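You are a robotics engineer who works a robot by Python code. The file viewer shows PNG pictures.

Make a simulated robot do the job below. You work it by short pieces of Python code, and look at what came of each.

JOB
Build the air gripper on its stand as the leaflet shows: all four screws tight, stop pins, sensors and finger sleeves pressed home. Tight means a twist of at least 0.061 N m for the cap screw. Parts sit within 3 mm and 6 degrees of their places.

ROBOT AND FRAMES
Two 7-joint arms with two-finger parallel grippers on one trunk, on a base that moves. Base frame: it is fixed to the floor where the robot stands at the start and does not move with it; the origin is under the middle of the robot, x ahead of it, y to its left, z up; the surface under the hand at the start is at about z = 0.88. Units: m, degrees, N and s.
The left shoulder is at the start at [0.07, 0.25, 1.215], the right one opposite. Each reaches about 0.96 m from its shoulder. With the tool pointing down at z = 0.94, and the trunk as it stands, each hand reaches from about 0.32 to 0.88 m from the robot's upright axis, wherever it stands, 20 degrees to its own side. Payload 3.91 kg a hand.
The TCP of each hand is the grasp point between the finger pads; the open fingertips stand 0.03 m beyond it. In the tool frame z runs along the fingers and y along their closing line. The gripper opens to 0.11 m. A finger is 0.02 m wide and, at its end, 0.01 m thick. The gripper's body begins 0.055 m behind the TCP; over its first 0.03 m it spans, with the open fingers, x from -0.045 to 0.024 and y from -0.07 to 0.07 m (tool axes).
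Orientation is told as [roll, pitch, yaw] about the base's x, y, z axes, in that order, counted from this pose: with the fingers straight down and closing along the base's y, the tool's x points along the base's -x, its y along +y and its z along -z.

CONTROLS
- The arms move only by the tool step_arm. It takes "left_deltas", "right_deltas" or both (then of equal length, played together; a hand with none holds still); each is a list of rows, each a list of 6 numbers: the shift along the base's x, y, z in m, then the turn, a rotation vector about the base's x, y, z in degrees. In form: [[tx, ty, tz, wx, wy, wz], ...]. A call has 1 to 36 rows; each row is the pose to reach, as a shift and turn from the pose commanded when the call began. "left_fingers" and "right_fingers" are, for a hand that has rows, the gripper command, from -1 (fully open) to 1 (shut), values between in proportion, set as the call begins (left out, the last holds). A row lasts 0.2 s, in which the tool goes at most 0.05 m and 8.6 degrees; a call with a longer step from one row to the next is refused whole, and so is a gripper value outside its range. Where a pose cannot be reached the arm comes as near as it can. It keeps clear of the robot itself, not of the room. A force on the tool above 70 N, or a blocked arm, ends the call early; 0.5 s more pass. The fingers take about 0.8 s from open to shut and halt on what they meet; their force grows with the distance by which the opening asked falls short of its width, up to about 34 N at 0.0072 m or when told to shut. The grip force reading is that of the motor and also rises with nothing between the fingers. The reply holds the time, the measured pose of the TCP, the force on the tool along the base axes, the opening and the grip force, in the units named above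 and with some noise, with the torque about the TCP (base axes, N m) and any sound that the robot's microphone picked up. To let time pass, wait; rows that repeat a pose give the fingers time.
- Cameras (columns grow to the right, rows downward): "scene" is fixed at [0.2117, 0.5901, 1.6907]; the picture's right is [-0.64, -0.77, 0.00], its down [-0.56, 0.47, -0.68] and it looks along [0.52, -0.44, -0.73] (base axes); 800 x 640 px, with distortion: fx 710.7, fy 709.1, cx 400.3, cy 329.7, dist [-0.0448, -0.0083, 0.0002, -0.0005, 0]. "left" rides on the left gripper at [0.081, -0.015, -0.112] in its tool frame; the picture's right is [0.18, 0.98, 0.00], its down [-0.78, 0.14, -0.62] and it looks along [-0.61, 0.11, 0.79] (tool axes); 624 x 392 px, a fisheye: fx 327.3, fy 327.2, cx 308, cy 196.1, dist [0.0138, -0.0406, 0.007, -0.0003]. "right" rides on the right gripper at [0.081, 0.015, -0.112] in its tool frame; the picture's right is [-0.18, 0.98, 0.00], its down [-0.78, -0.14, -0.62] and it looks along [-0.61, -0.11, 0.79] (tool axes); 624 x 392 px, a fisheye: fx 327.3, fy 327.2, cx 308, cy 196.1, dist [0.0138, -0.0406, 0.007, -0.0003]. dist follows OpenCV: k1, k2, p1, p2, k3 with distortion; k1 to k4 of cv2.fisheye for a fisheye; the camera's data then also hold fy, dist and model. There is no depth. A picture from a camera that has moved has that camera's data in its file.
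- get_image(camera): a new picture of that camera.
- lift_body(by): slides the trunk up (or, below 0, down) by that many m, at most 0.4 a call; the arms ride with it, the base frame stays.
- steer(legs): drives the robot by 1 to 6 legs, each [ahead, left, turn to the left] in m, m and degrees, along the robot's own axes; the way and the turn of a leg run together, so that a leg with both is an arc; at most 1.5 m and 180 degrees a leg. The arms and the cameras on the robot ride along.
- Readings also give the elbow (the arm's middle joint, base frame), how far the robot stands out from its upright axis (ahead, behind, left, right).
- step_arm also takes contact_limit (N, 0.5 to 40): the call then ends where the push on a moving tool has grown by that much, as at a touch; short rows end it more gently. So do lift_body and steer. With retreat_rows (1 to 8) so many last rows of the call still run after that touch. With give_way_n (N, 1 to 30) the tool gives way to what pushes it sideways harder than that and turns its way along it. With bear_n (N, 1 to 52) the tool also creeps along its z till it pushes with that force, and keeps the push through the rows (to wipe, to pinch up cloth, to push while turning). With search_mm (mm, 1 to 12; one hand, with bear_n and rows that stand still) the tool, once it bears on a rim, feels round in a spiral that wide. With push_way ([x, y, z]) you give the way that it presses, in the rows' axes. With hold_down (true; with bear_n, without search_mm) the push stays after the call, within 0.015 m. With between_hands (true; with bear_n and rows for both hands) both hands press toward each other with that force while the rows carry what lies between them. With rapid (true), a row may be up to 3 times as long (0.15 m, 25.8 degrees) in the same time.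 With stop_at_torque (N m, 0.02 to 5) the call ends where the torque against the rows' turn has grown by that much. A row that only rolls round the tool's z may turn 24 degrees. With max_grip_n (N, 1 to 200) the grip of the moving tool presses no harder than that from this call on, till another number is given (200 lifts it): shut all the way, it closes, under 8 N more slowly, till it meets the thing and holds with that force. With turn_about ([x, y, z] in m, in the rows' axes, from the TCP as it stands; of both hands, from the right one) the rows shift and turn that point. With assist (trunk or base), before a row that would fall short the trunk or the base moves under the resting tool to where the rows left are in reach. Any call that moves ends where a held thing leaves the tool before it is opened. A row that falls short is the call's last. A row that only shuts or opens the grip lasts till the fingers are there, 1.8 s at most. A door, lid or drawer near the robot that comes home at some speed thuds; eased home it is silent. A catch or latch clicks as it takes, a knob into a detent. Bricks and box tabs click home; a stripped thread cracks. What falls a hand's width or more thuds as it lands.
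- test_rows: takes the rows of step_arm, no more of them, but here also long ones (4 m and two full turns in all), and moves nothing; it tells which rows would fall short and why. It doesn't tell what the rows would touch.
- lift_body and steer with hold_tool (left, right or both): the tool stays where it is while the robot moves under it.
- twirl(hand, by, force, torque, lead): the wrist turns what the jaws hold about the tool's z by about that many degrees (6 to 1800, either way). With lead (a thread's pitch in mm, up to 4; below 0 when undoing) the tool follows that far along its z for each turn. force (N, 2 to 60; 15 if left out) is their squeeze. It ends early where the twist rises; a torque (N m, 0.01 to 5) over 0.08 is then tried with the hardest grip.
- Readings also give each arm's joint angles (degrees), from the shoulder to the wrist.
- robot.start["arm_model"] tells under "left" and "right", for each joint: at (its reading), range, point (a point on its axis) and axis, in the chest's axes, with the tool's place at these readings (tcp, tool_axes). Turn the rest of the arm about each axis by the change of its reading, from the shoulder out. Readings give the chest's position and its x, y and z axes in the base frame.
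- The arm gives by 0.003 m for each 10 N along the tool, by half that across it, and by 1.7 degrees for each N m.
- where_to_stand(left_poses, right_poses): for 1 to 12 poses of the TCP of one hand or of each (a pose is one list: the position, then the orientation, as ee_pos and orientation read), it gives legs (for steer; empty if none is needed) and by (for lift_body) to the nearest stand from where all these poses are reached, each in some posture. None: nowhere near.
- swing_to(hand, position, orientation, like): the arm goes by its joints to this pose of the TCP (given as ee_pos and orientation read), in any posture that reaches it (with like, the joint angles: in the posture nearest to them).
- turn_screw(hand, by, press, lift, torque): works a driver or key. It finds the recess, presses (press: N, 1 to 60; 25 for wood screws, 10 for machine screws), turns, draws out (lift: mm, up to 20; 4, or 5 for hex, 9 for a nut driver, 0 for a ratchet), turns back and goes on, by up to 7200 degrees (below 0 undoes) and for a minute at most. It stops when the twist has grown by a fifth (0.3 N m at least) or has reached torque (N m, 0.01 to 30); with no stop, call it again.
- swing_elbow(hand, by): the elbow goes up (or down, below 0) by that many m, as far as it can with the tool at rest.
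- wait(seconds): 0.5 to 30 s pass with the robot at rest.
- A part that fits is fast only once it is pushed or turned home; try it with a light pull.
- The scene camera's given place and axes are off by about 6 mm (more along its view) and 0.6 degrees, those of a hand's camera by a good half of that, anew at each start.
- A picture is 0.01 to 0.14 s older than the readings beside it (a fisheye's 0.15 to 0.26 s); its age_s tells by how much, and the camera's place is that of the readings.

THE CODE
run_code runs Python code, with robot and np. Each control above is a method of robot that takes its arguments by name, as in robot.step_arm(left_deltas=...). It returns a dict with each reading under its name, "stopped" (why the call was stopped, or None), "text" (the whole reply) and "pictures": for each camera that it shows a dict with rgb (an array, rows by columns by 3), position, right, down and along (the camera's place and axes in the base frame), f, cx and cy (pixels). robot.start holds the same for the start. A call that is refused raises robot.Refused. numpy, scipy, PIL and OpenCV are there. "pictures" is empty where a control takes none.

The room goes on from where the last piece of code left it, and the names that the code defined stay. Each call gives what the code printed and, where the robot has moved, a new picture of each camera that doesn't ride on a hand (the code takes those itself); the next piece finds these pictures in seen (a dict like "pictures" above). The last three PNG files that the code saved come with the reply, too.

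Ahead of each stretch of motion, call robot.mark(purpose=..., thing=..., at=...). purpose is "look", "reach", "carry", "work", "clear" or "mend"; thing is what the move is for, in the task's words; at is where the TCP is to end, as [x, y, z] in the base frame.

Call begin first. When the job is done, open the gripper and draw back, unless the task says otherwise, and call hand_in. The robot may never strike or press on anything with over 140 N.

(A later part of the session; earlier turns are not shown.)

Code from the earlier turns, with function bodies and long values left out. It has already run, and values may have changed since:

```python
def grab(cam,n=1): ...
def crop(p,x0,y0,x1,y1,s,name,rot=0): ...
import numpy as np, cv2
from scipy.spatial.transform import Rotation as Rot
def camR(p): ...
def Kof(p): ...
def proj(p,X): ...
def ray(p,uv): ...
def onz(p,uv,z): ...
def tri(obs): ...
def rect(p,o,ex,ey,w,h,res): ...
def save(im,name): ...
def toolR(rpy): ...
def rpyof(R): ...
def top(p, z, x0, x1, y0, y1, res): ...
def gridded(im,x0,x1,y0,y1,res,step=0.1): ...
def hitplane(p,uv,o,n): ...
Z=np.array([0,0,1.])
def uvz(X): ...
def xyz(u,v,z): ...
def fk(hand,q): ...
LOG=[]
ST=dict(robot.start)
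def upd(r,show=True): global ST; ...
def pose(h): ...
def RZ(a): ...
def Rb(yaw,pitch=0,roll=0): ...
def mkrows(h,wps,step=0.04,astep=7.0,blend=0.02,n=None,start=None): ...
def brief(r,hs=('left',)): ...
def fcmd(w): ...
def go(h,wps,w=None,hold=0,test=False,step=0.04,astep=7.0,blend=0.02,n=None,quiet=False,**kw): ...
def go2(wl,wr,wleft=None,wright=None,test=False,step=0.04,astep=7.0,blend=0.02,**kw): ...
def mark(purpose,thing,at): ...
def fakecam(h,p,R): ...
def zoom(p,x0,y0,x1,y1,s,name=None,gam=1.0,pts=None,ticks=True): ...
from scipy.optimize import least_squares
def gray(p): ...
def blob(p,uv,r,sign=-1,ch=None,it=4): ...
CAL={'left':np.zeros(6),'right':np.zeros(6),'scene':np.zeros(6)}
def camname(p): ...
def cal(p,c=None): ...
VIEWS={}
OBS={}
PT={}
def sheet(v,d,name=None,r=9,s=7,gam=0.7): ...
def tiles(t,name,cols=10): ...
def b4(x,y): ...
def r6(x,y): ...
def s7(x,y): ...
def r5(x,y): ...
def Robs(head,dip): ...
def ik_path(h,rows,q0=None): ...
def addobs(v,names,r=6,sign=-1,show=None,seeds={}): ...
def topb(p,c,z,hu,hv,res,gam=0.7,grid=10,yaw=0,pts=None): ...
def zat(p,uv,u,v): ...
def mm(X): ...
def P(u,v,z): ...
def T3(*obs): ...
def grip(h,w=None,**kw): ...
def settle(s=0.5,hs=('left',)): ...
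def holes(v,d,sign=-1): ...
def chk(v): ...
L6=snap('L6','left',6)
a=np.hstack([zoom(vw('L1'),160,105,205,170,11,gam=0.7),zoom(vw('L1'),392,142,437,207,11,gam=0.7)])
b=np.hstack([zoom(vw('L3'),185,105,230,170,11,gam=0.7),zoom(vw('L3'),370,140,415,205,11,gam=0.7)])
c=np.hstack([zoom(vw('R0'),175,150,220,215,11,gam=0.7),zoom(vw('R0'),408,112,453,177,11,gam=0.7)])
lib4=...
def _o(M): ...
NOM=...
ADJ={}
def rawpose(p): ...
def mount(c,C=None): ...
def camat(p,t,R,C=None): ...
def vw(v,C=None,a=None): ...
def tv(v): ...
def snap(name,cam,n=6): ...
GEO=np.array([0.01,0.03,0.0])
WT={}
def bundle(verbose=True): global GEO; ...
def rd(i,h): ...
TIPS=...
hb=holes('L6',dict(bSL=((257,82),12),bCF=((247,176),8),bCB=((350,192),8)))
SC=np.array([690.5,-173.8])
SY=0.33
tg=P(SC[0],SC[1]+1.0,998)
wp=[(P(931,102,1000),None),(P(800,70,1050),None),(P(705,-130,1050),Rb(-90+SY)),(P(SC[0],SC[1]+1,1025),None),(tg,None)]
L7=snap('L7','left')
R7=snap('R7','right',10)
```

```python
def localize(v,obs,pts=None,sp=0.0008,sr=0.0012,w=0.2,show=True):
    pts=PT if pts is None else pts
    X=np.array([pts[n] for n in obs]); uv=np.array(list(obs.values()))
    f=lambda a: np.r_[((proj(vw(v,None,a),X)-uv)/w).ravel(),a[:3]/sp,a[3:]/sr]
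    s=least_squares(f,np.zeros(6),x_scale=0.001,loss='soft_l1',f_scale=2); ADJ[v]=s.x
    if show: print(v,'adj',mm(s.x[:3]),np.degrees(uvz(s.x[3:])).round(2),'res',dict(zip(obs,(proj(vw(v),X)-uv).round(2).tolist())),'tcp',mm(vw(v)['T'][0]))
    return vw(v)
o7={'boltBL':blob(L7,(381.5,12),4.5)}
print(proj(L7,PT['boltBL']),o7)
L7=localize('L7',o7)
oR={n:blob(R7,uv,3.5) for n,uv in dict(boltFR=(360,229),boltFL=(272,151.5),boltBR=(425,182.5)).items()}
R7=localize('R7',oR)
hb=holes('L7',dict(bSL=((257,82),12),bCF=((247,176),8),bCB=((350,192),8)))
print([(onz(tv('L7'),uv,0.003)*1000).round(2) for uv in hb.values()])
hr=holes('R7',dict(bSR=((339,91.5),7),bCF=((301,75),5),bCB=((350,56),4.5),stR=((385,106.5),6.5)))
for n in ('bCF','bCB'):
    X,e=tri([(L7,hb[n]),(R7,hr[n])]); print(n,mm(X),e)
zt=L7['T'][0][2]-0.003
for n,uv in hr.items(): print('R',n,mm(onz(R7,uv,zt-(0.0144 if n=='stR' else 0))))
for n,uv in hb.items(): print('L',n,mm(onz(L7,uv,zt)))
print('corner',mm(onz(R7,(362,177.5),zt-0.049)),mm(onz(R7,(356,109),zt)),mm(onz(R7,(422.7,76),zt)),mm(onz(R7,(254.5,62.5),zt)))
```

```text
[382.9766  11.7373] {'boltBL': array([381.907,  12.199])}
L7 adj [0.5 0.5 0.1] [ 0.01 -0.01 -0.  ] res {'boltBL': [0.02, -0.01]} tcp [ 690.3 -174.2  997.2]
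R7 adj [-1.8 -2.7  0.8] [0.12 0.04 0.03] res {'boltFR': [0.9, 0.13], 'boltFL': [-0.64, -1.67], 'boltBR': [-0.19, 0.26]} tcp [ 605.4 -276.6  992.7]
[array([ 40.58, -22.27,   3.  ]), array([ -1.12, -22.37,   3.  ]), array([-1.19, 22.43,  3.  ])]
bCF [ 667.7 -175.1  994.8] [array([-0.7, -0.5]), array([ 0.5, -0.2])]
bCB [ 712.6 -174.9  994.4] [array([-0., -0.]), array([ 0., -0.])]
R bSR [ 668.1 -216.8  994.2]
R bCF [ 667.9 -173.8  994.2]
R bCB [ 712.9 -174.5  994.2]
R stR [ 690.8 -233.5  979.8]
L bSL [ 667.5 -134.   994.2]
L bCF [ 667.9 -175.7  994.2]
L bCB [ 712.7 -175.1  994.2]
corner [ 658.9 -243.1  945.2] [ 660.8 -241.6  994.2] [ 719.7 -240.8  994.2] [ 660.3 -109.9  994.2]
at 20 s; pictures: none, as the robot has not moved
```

```python
def rel(h,steps,R=None,w=None,quiet=False,**kw):
    """steps: rows of bench-frame shifts in mm; R: orientation to take on from the first row"""
    rv=np.zeros(3) if R is None else np.degrees(Rot.from_matrix(R@pose(h)[1].T).as_rotvec())
    rows=[np.r_[P(*s),rv].round(6).tolist() for s in steps]
    a={h+'_deltas':rows}
    if w is not None: a[h+'_fingers']=1.0 if w=='shut' else fcmd(w)
    r=upd(robot.step_arm(**a,**kw),False)
    if not quiet: brief(r,(h,))
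    return r
mark('carry','gripper body',P(690.5,-172.8,981))
r=rel('left',[(0.2,1.3,-3),(0.2,1.3,-6)]+[(0.2,1.3,-z) for z in np.arange(8,22.1,2)],R=Rb(-90+SY),contact_limit=8)
R8=snap('R8','right',8); zoom(R8,220,0,480,240,5,'b.png',0.6)
```

```text
t=22.1 stopped=stopped in row 9 (left hand): the force on the tool changed by as much as was asked; the commanded pose now lies on the row's line, as far along as the tool got
 left: uvz=[ 0.6906 -0.1742  0.9845] rpy_b=[  0.2  -0.1 -90. ] F=[-1.1, 2.1, -5.9] mean=None T=[-0.1, 0.04, -0.04] w=0.06 g=34.3 q=[96.5, 17.1, -103.5, 97.8, 94.4, -77.5, 3.2]
  >> left joints allow a turn about the tool's z of: [170.0, -170.0]
  >> stopped in row 9 (left hand): the force on the tool changed by as much as was asked; the commanded pose now lies on the row's line, as far along as the tool got
at 22 s; pictures: scene, b.png
```

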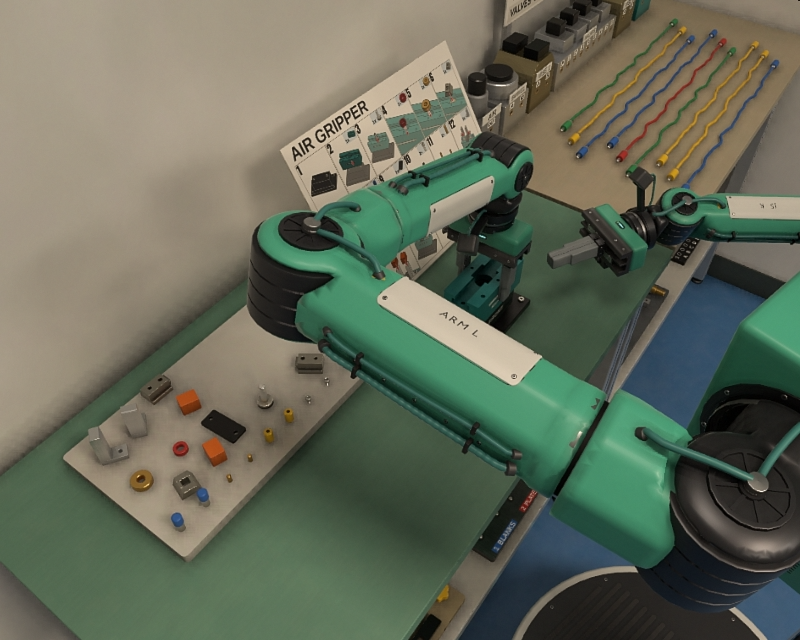

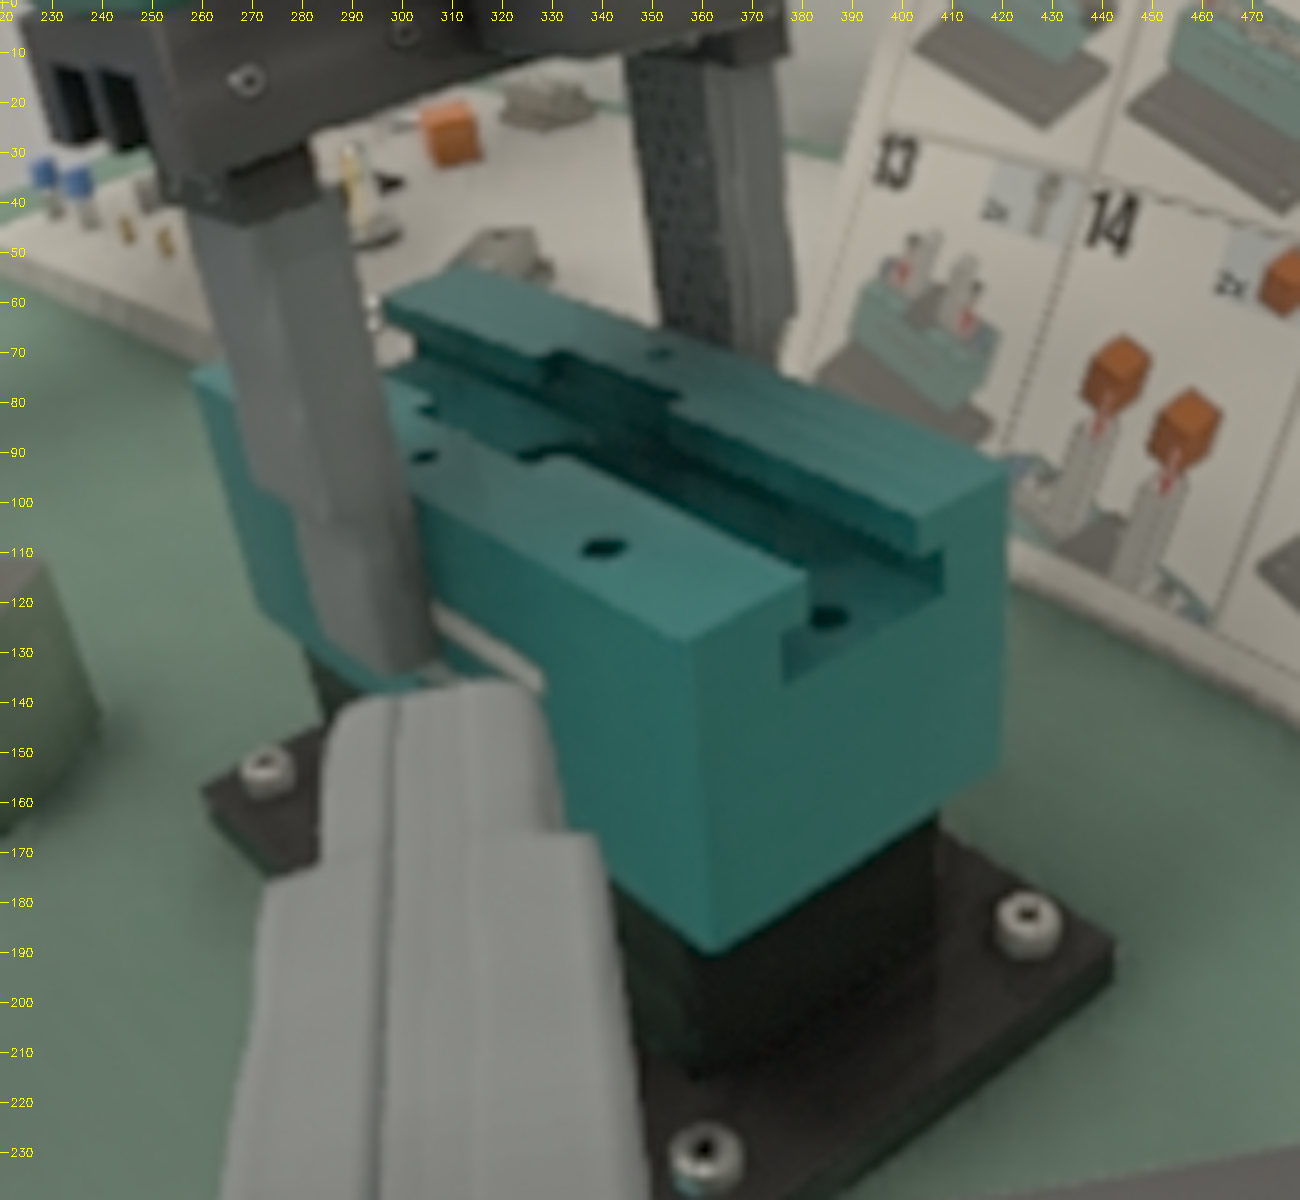

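```python
mark('work','gripper body',P(690.5,-173,981))
r=rel('left',[(0,0,0)]*8,bear_n=20)
R9=snap('R9','right',8); L9=snap('L9','left',4)
zoom(R9,220,0,480,240,5,'b.png',0.5)
```

```text
t=23.8 stopped=None
 left: uvz=[ 0.6905 -0.1741  0.9844] rpy_b=[  0.2  -0.1 -90. ] F=[2.3, 1.3, 10.6] mean=[1.36, 0.88, 9.16] T=[0.19, 0.5, 0.01] w=0.06 g=33.7 q=[96.3, 17.1, -103.4, 97.5, 94.3, -77.6, 3.0]
  >> left joints allow a turn about the tool's z of: [170.0, -170.0]
at 24 s; pictures: scene, b.png
```

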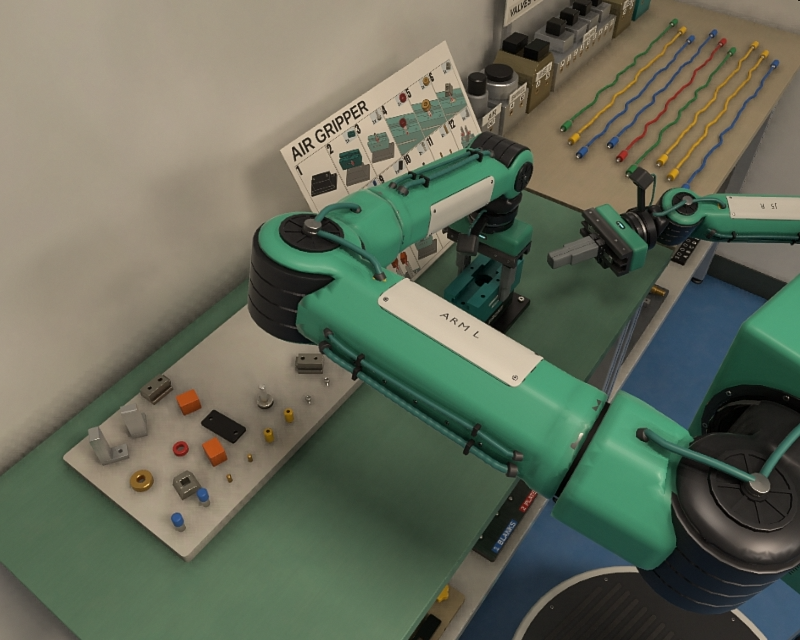

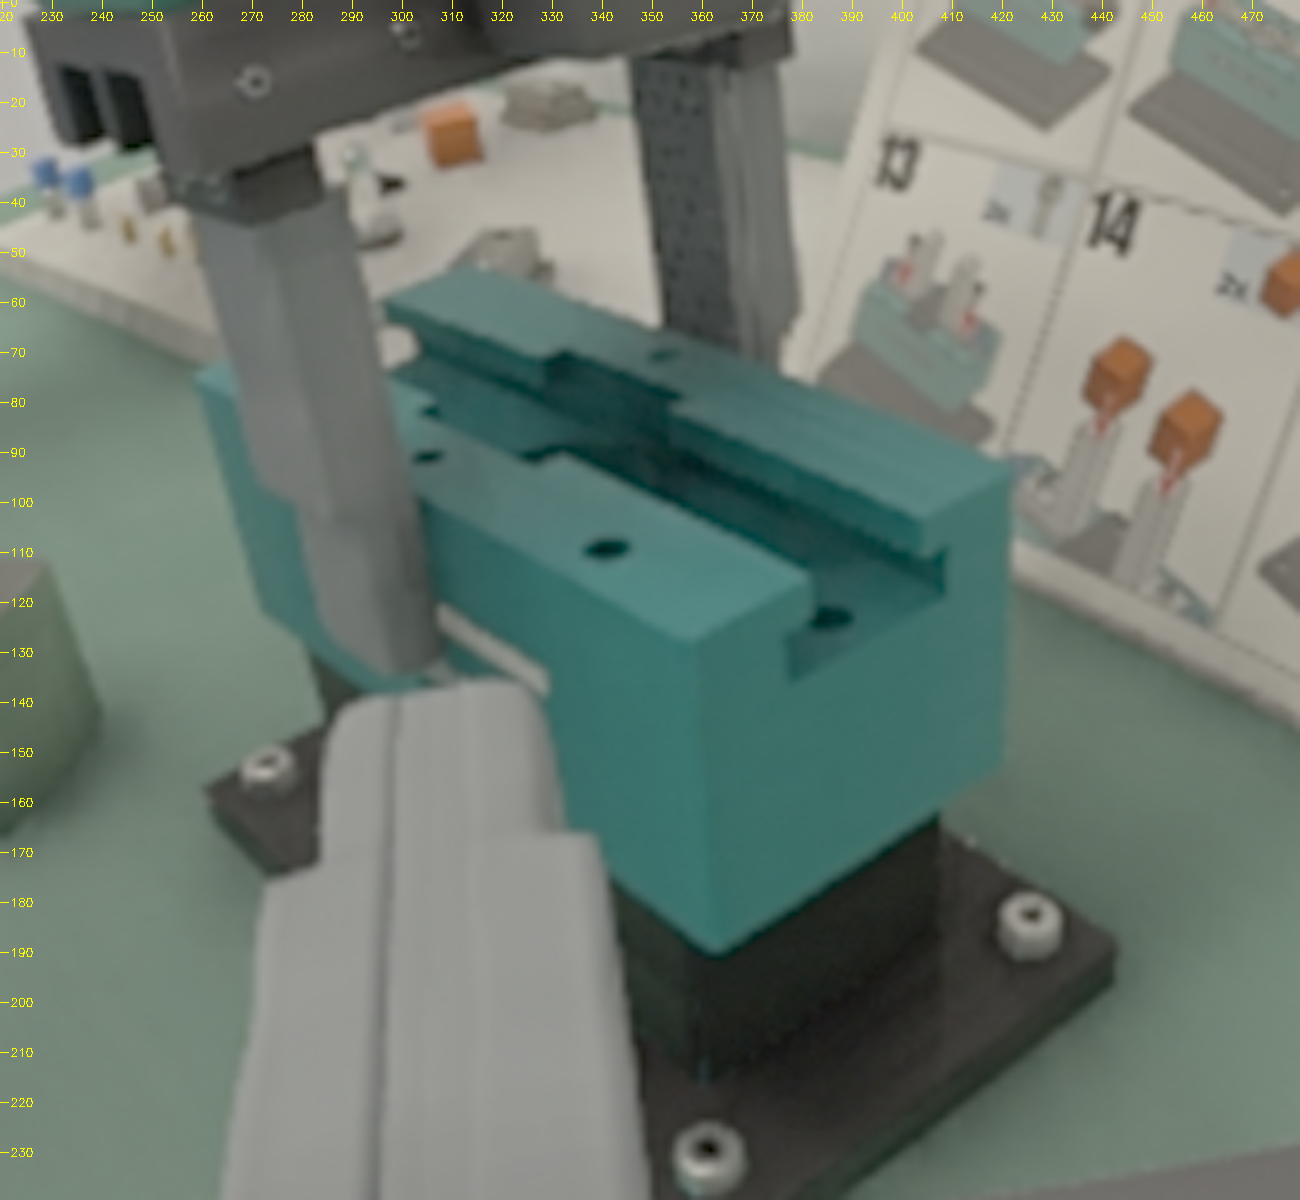

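```python
for n,a,b in (('BL',(324,102.8),(447.7,311)),('FL',(279.5,125.5),(477.3,326.6)),('FR',(357,182),(514,284.7)),('BR',(408.3,149.6),(485.3,271.1))):
    print(n,T3(('R3',a),('S1',b)))
oR={n:blob(R9,uv,3.0) for n,uv in dict(boltFR=(361,229),boltBR=(425.7,182.5)).items()}
print(oR,{n:OBS[n]['R3'] for n in oR})
# right camera pose taken over from R3 with the small image shift
def carry(v,ref,obs,refobs):
    a=vw(ref); pts={n:a['position']+ray(a,uv)*np.linalg.norm(PT[n]-a['position']) for n,uv in refobs.items()}
    VIEWS[v]['rp']=a['T']; return localize(v,obs,pts,sp=0.0005,sr=0.0008)
R9=carry('R9','R3',oR,{n:OBS[n]['R3'] for n in oR})
L9=localize('L9',{'boltBL':blob(L9,proj(L9,PT['boltBL']),4.5)})
hb=holes('L9',dict(bSL=((257,82),12),bCF=((247,176),8),bCB=((350,192),8)))
hr=holes('R9',dict(bSR=((341,109),7),bCF=((305,91),5),bCB=((352,70.5),4.5),stR=((385.5,123),6.5)))
for n in ('bCF','bCB'):
    X,e=tri([(L9,hb[n]),(R9,hr[n])]); print(n,mm(X),e)
print([(onz(tv('L9'),uv,0.003)*1000).round(2) for uv in hb.values()])
c=onz(R9,(357.7,128),0.981); print(mm(c),zat(R9,(363,190.5),*mm(c)[:2]))
c=onz(R9,(422,94),0.981); print(mm(c),zat(R9,(420,152.5),*mm(c)[:2]))
c=onz(R9,(259,74.5),0.981); print(mm(c),zat(R9,(272,122),*mm(c)[:2]))
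print('tray', T3(('L2',(85,49)),('R1',(441,43.5))), zat(vw('L2'),(285,154.7),904.4,166.6),zat(vw('S0'),(226.5,388.2),904.4,166.6))
```

```text
BL (array([ 716.2, -118.9,  930.7]), [[0.2, -0.2], [0.1, 0.2]])
FL (array([ 664. , -118.8,  929.5]), [[0.1, -0.1], [0.0, 0.0]])
FR (array([ 664.6, -229.1,  929.4]), [[0.2, -0.2], [0.1, 0.1]])
BR (array([ 717.2, -229.2,  929.6]), [[0.2, -0.2], [0.1, 0.1]])
{'boltFR': array([361.0984, 229.144 ]), 'boltBR': array([425.9049, 182.4619])} {'boltFR': array([361.2483, 230.3206]), 'boltBR': array([425.6651, 183.6245])}
R9 adj [-0.3 -0.3 -0.9] [-0.01  0.01  0.01] res {'boltFR': [0.15, 0.03], 'boltBR': [-0.17, 0.06]} tcp [ 606.  -274.8  990.7]
L9 adj [-0.3  1.4 -0.2] [0.01 0.   0.01] res {'boltBL': [-0.0, -0.05]} tcp [ 690.1 -172.5  983.7]
bCF [ 667.8 -174.   980.1] [array([0.1, 0.1]), array([-0.1,  0. ])]
bCB [ 712.8 -174.3  980.1] [array([0.1, 0.1]), array([-0.,  0.])]
[array([ 40.58, -22.26,   3.  ]), array([ -1.11, -22.35,   3.  ]), array([-1.21, 22.43,  3.  ])]
[ 660.  -241.4  981. ] (np.float64(931.4), np.float64(0.3))
[ 717.1 -241.1  981. ] (np.float64(932.0), np.float64(0.1))
[ 660.6 -111.5  981. ] (np.float64(931.1), np.float64(0.3))
tray (array([765.4, -29.3, 894.3]), [[0.0, -0.4], [0.1, 0.4]]) (np.float64(895.1), np.float64(0.0)) (np.float64(896.7), np.float64(0.4))
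at 24 s; pictures: none, as the robot has not moved
```

```python
ZT=894.8
print('rod top',T3(('L2',(259.6,114.2)),('L6',(107,43.5)),('L3',(171,12.5))))
def circ(p,c,r,z,n=48):
    a=np.linspace(0,2*np.pi,n,endpoint=False)
    return proj(p,np.array([P(c[0]+r*np.cos(t),c[1]+r*np.sin(t),z) for t in a]))
def side(p,c,z0,z1,hw,res,gam=0.7,grid=5):
    """view on the upright plane through c that faces the camera"""
    o=P(c[0],c[1],0); d=o-p['position']; d[2]=0; d/=np.linalg.norm(d); e=np.cross(d,Z)
    q=dict(p); q['rgb']=p['f32'].astype(np.float32)
    im=rect(q,o-e*hw/1000+Z*z1/1000,e,-Z,2*hw/1000,(z1-z0)/1000,res/1000)
    im=(np.clip(im/255,0,1)**gam*255).astype(np.uint8)
    for z in np.arange(np.ceil(z0/grid)*grid,z1,grid):
        j=int(round((z1-z)/res)); cv2.putText(im,f'{z:g}',(2,j+4),0,0.4,(255,255,0),1)
        for b in np.arange(-np.floor(hw/grid)*grid,hw,grid): cv2.drawMarker(im,(int(round((b+hw)/res)),j),(255,255,0),cv2.MARKER_CROSS,5 if b else 11,1)
    return im
a=zoom(vw('L6'),90,0,180,65,10,gam=0.8); save(a,'a.png')
save(np.hstack([zoom(vw('R1'),550,50,595,95,12,gam=0.7),zoom(vw('S0'),243,372,288,417,12,gam=0.8)]),'b.png')
save(zoom(vw('R3'),220,0,340,85,11,gam=0.8),'c.png')
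```

```text
rod top (array([841.6, 152.1, 934.2]), [[-0.2, 0.0], [0.3, 0.1], [-0.2, -0.4]])
at 24 s; pictures: a.png, b.png, c.png
```

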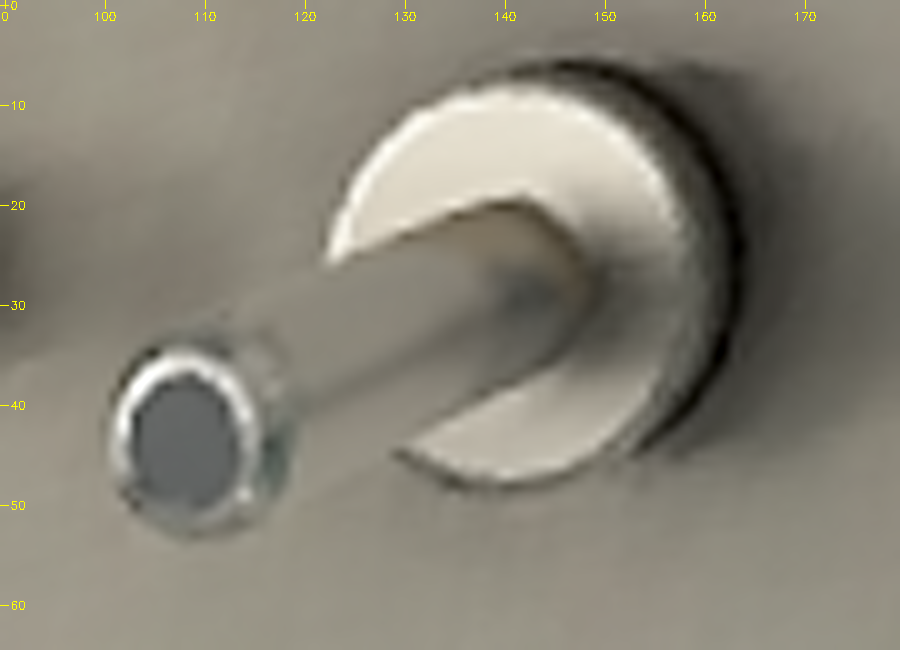

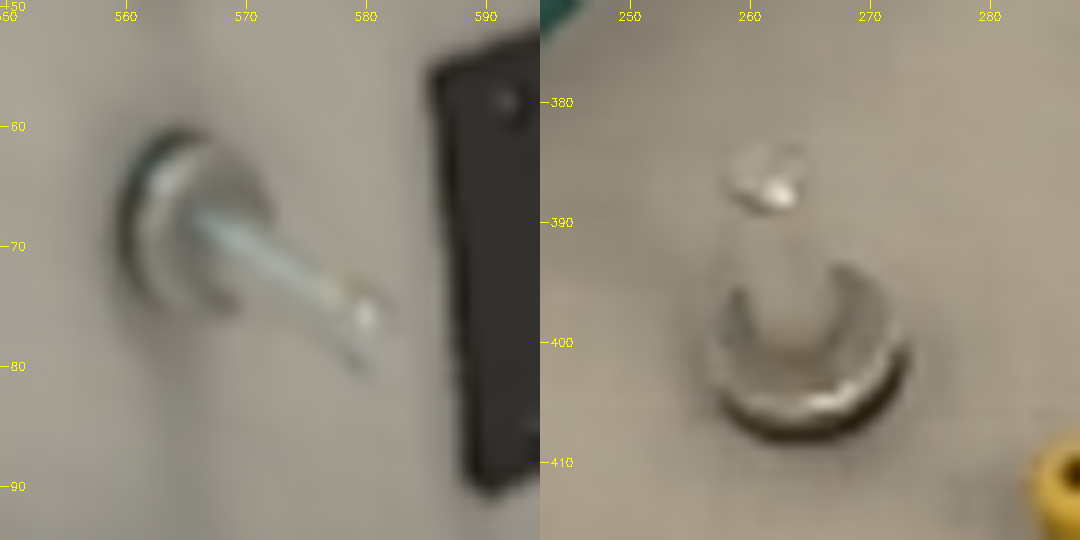

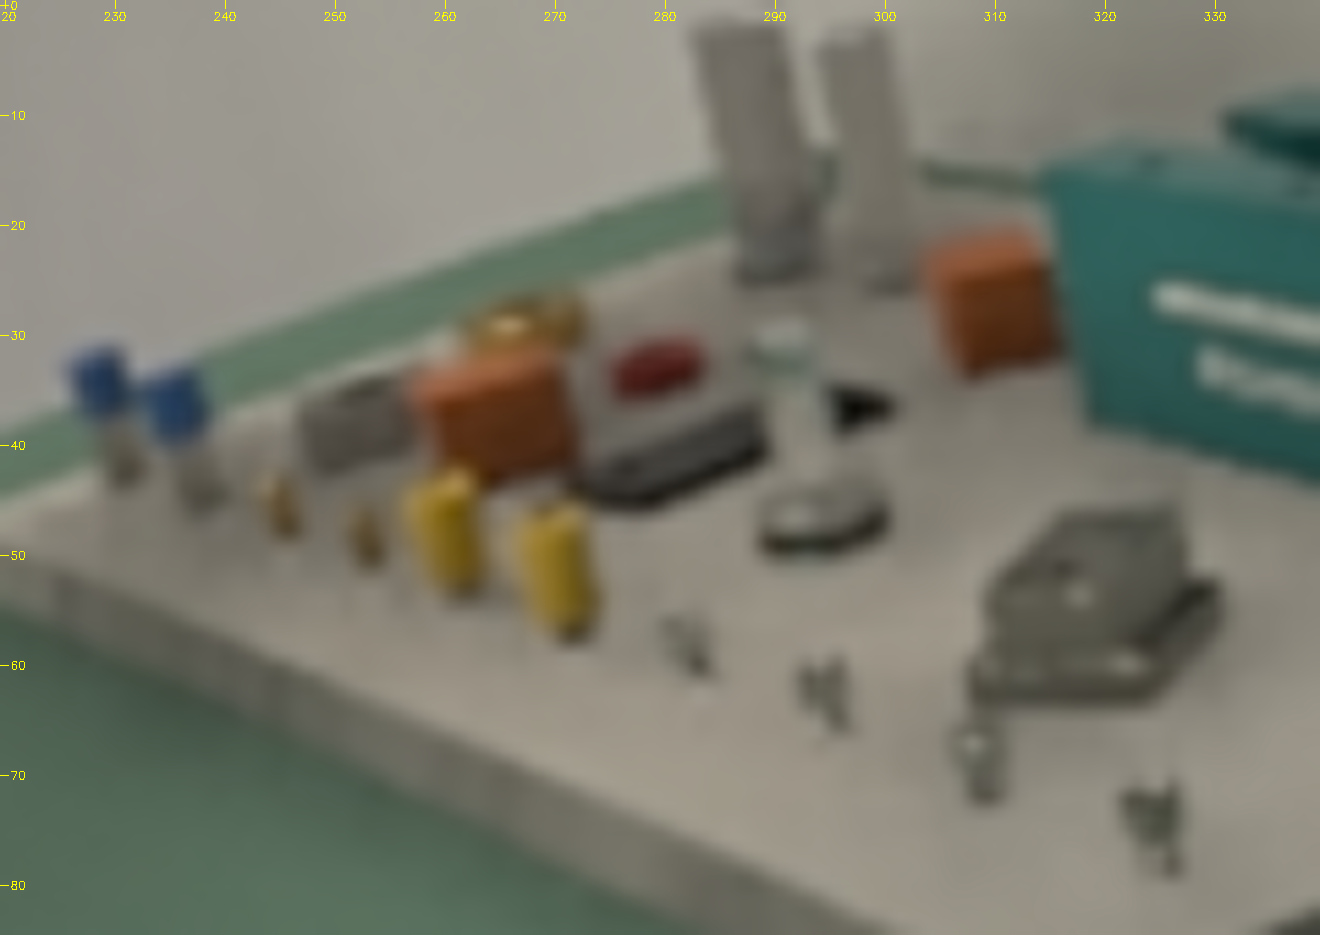

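```python
BC=np.array([690.3,-174.15]); ZB=980.1; BY=0.1
mark('clear','gripper body',P(690,-174,1030))
r=rel('left',[(0,0,1),(0,0,2.5),(0,0,3)],w=0.078,quiet=True)
tg=P(841.6,152.1,982)
mark('reach','piston',tg)
r=go('left',[(P(690,-173,1045),None),(P(750,0,1055),Rb(-45)),(P(835,140,1020),Rb(0)),(tg,None)],step=0.04,astep=7.5)
L10=snap('L10','left'); R10=snap('R10','right',10); S10=snap('S10','scene')
zoom(L10,60,0,560,260,3,'a.png',0.8); zoom(R10,220,0,480,240,5,'b.png',0.6)
```

```text
t=29.5 stopped=None
 left: uvz=[0.8421 0.153  0.9824] rpy_b=[0.2 0.1 0.2] F=[-0.6, -0.6, 0.4] mean=None T=[0.0, -0.02, 0.04] w=0.0783 g=0.0 q=[100.9, 53.4, -111.1, 94.3, 95.5, -77.5, 53.1]
  >> left joints allow a turn about the tool's z of: [220.0, -120.0]
at 30 s; pictures: scene, a.png, b.png
```

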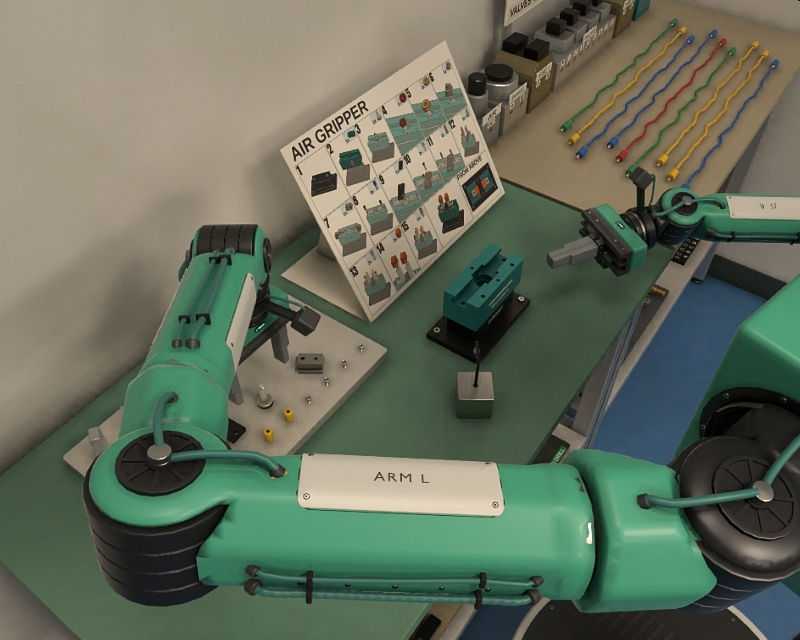

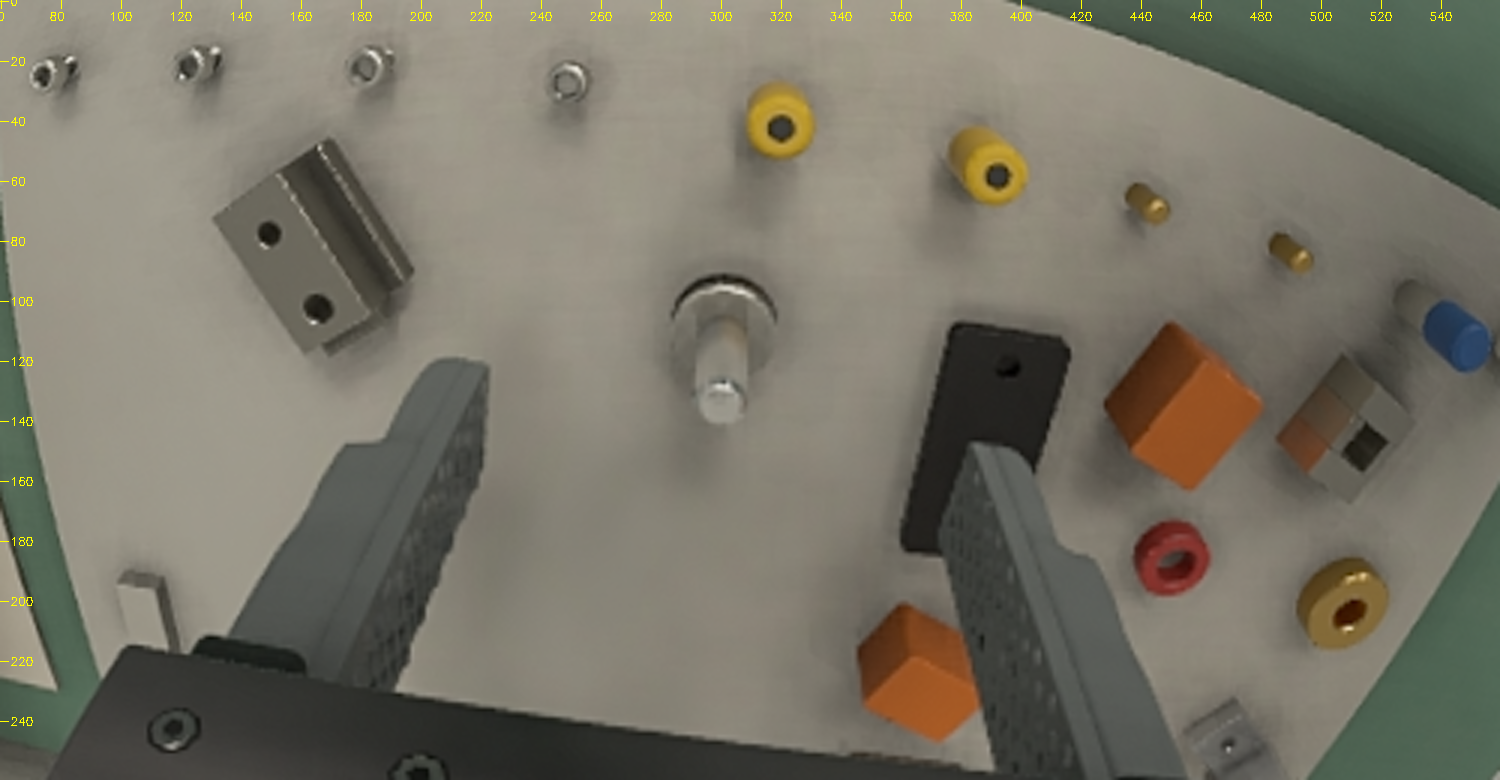

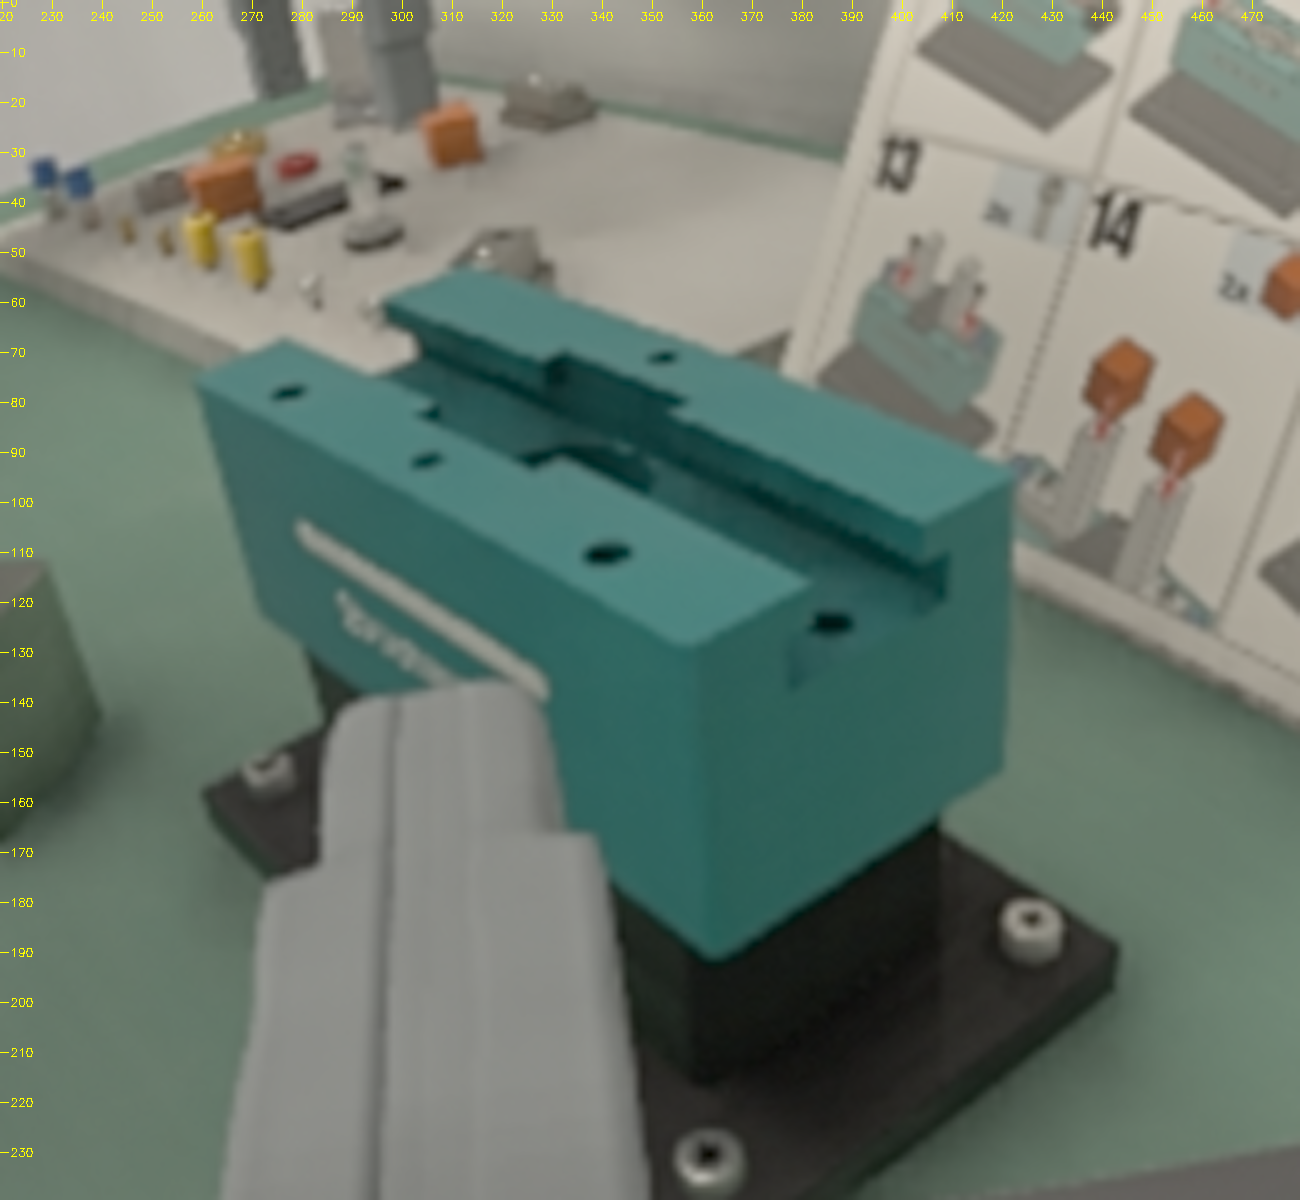

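```python
t=addobs('L10',['j2s','j2d','sen1','sen2'],dict(j2s=6.5,j2d=7,sen1=7,sen2=7))
for n,m in (('SL','bSL'),('CF','bCF'),('CB','bCB')): OBS[n]={'L9':hb[m]}
t+=addobs('R10',['SL','CF','CB','SR','stR'],dict(SL=6,CF=5.5,CB=5,SR=7,stR=6.5),seeds=dict(SL=(277,78),CF=(305,91.5),CB=(352,71),SR=(341,110),stR=(386,124)))
for n,(a,b,z) in dict(SL=(-22.4,42,0),CF=(-22.4,0,0),CB=(22.4,0,0),SR=(-22.4,-42,0),stR=(0,-58.7,-14.4)).items(): PT[n]=P(BC[0]+a,BC[1]+b,ZB+z)
t+=addobs('S10',['SL','CF','CB','SR'],3.8)
t+=addobs('R10',['boltFR','boltBR'],3.0,seeds=dict(boltFR=(361,230),boltBR=(426,183)))
OBS['boltBL']['L9']=blob(L9,proj(L9,PT['boltBL']),4.5)
t+=sheet('L9',{'boltBL':OBS['boltBL']['L9']})
for v in ('S1',):
    for n,s in (('boltBL',(436.3,329.2)),('boltFR',(520.8,298))): OBS[n][v]=blob(VIEWS[v],s,2.2); t+=sheet(v,{n:OBS[n][v]})
OBS['boltFL']['R3']=np.array([273.0,152.7])
for n in ('boltBL','boltFR','boltBR'):
    for v in ('L9','R10','R3','S1'): WT[(n,v)]=0.2
tiles(t,'a.png',8)
bundle()
zoom(vw('L10'),420,95,570,225,9,'b.png',0.8)
zoom(vw('L10'),270,80,340,150,10,'c.png',0.8)
```

```text
left [-0.69  3.93  3.2 ] [ 0.328 -0.035  0.304] sd [0.41 0.32 0.62] [0.111 0.1   0.061]
right [ 1.13 -0.52  3.21] [ 0.218  0.052 -0.081] sd [0.46 0.34 0.65] [0.125 0.103 0.071]
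scene [  4.1   -3.12 -13.45] [ 0.36  -0.273 -0.121] sd [2.32 3.28 1.76] [0.18  0.128 0.073]
geo [ 9.61 29.6   0.26]
L2 10 rms 0.07 [ 0.4 -0.1  0.2] [ 0.02 -0.01 -0.01] []
S0 10 rms 0.06   []
R1 13 rms 0.15 [-0.7  0.1  0.5] [ 0.01  0.02 -0.02] []
L3 6 rms 0.06 [-0.1  1.3  0.1] [-0.01 -0.01  0.03] []
L10 4 rms 0.05 [-0.1 -0.7 -0.7] [ 0.01  0.   -0.04] []
L6 2 rms 0.03 [ 0.1 -0.5  0.3] [-0.    0.    0.01] []
S1 4 rms 0.68   [('boltFR', [0.3, 1.8])]
R0 5 rms 0.3 [0.7 0.1 0.1] [-0.01 -0.01  0.01] []
L1 5 rms 0.17 [ 0.  -0.5  0.4] [-0.04 -0.01 -0.01] []
R3 5 rms 0.27 [ 0.  -0.4 -0.5] [-0.02  0.02  0.  ] []
L9 4 rms 0.03 [-0.4  0.7  0.2] [0.01 0.02 0.04] []
R10 6 rms 0.06 [ 0.1  0.2 -0.8] [-0.02 -0.02  0.  ] []
S10 4 rms 0.05   []
tips 12 rms 0.31   []
bSR [911.   58.9 944.4] [0.5 0.4 0.7] 4
bCF [911.3 100.9 944.5] [0.5 0.5 0.7] 4
bSL [911.6 142.9 944.6] [0.5 0.5 0.7] 4
bCB [956.3 100.6 944.6] [0.5 0.5 0.8] 4
sen1 [794.8 154.3 916.4] [0.4 0.5 0.8] 4
sen2 [794.6 194.3 916.8] [0.4 0.5 0.8] 3
j2s [828.   58.5 913.3] [0.4 0.4 0.7] 6
j2d [843.4  69.4 913.2] [0.4 0.4 0.7] 6
j1d [980.6 219.  913.8] [0.8 0.6 1.1] 2
j1s [981.3 237.8 913.2] [0.7 0.7 1. ] 3
pinL [ 689.9 -132.1  937.2] [0.5 0.5 0.7] 5
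pinR [ 690.5 -216.3  936.9] [0.5 0.5 0.7] 5
boltBL [ 726.3 -106.4  895.2] [0.5 0.5 0.8] 5
boltFR [ 654.7 -242.2  896.6] [0.5 0.5 0.8] 6
boltFL [ 653.9 -106.3  896.1] [0.6 0.6 0.9] 3
boltBR [ 726.  -241.9  897. ] [0.7 0.6 0.8] 3
SL [ 667.8 -132.6  980.8] [0.4 0.5 0.6] 3
CF [ 667.6 -174.4  980.8] [0.4 0.5 0.6] 3
CB [ 712.5 -174.5  980.9] [0.4 0.4 0.6] 3
SR [ 667.6 -216.4  980.8] [0.4 0.5 0.6] 2
at 30 s; pictures: a.png, b.png, c.png
```

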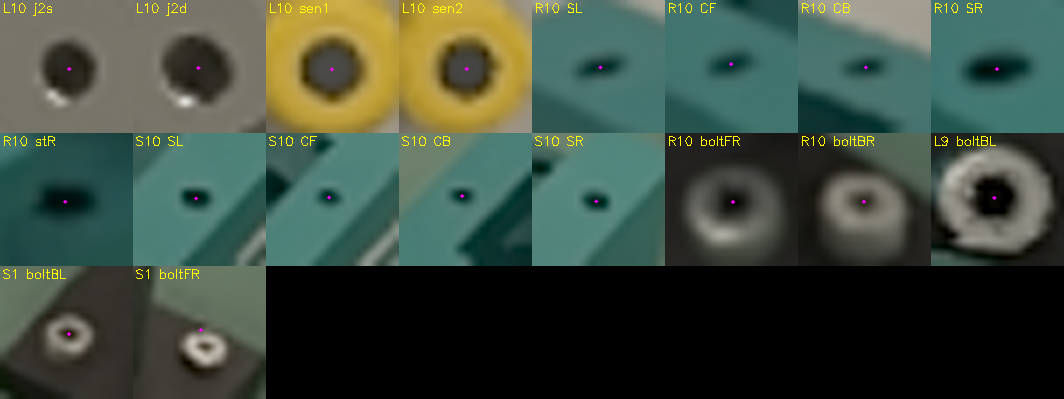

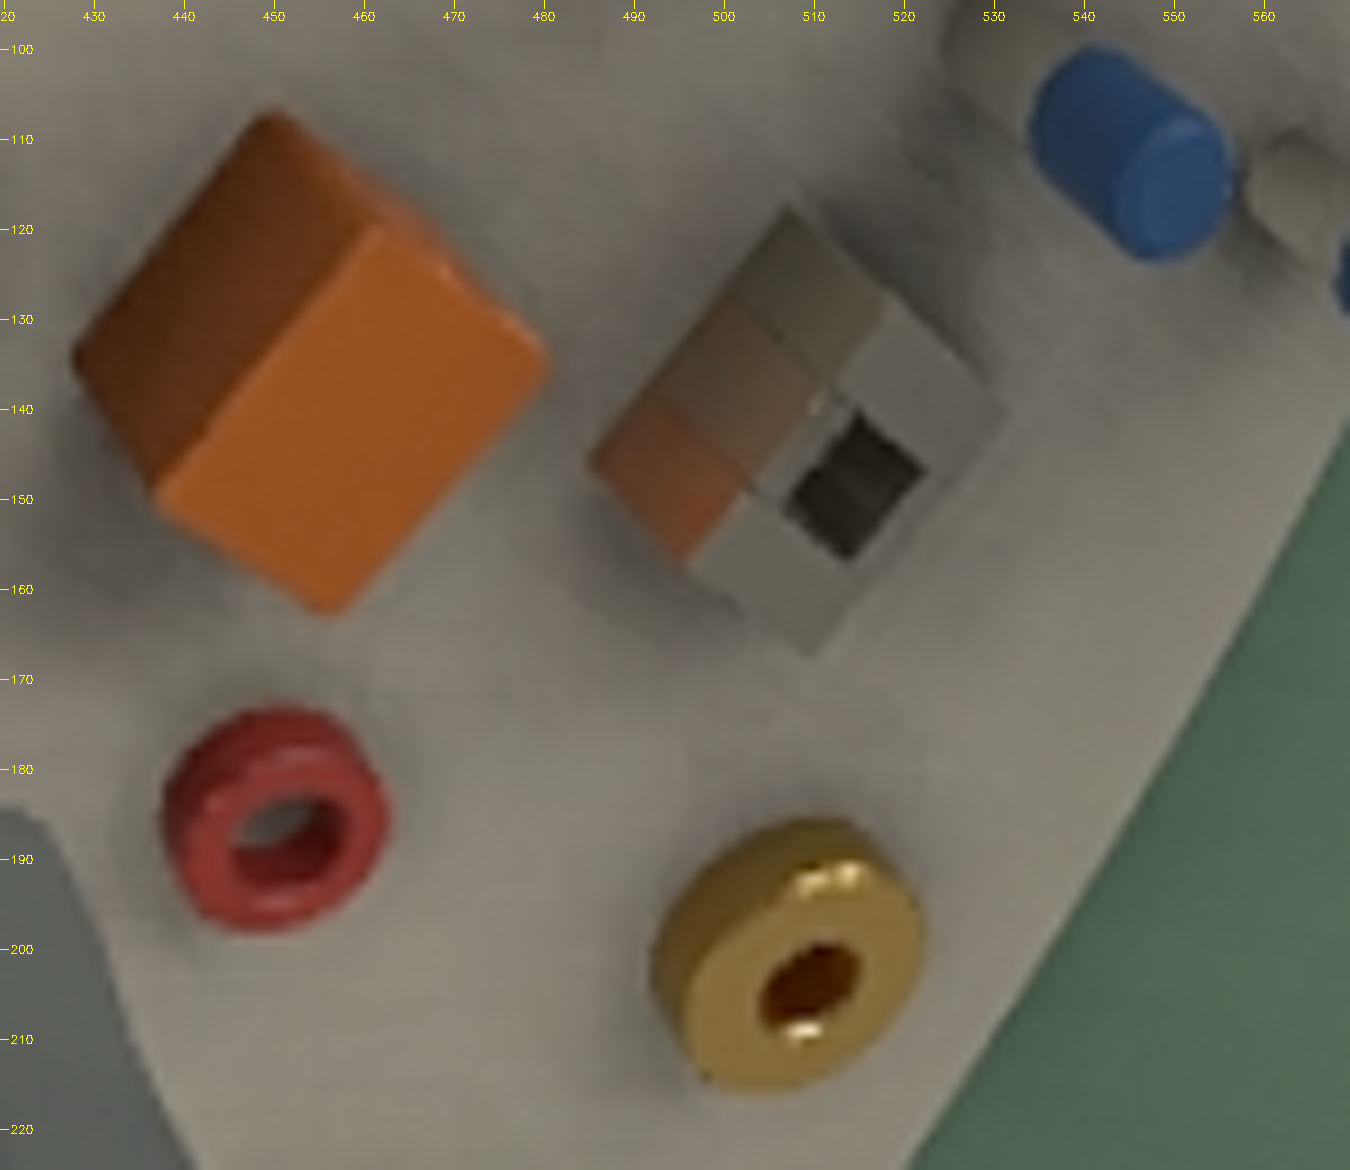

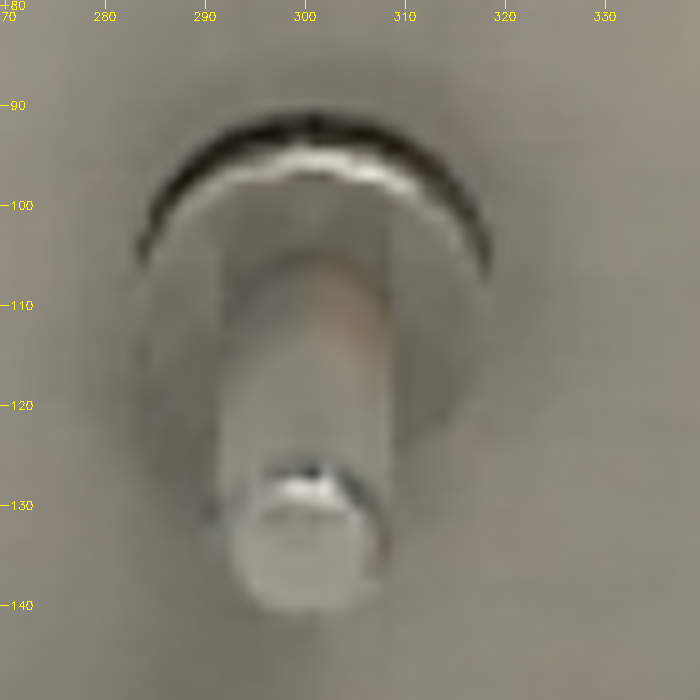

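```python
OBS['boltFR']['S1']=np.array([520.8,298.0]); bundle(0)
print('ring',T3(('L10',(451.3,187.7)),('L2',(395.7,134.3))),'bush',T3(('L10',(509.2,204.5)),('L2',(455.3,139.5))),'wedge',T3(('L10',(514.3,148.5)),('L2',(437,92.2))))
X=T3(('L2',(259.6,114.2)),('L6',(107.8,43.8)),('L3',(171,12.5)),('L10',(300,134))); print('rod',X)
def toward(v,uvzt):
    "shift (mm, bench axes) from the hand's place in view v to a target"
    return np.asarray(uvzt)-mm(vw(v)['T'][0])
tg=np.array([X[0][0],X[0][1],X[0][2]-10+29.6]); d=toward('L10',tg); print(tg,d)
def ramp(d,n,lat=0.6):
    "n rows to shift d; the sideways part is done within the first rows"
    t=np.arange(1,n+1)/n; s=np.sin(t*np.pi/2) if n>1 else t
    k=np.minimum(1,t/lat)
    return [(d[0]*a,d[1]*a,d[2]*b) for a,b in zip(k,s)]
mark('reach','piston',P(*tg))
r=rel('left',ramp(d,4),R=Rb(0),w=0.024)
r=grip('left')
L11=snap('L11','left'); zoom(L11,230,70,380,210,7,'a.png',0.8)
```

```text
ring (array([879. , 276. , 902.6]), [[0.1, -0.2], [-0.0, 0.2]]) bush (array([882.7, 339.9, 904.7]), [[0.2, -0.5], [-0.1, 0.4]]) wedge (array([831.7, 309.8, 907.7]), [[0.0, -0.0], [-0.0, 0.0]])
rod (array([841.8, 152.3, 934.5]), [[-0.3, 0.3], [-0.2, -0.3], [0.1, -0.4], [-0.2, -0.4]])
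[841.8 152.3 954.1] [  0.   -0.7 -27.6]
t=30.8 stopped=None
 left: uvz=[0.8429 0.1506 0.9545] rpy_b=[-0.1  0.1 -0.3] F=[0.7, 0.4, -0.7] mean=None T=[0.02, 0.0, -0.01] w=0.0244 g=0.1 q=[98.1, 53.1, -111.2, 93.8, 93.9, -74.9, 52.8]
  >> left joints allow a turn about the tool's z of: [220.0, -120.0]
t=31.3 stopped=None
 left: uvz=[0.8424 0.1506 0.9545] rpy_b=[-0.1  0.2 -0.3] F=[0.7, -0.5, 0.3] mean=[-0.32, 0.24, 0.12] T=[0.0, -0.02, -0.02] w=0.0088 g=34.3 q=[98.1, 53.1, -111.2, 93.8, 94.0, -75.0, 52.8]
  >> left joints allow a turn about the tool's z of: [220.0, -120.0]
at 31 s; pictures: scene, a.png
```

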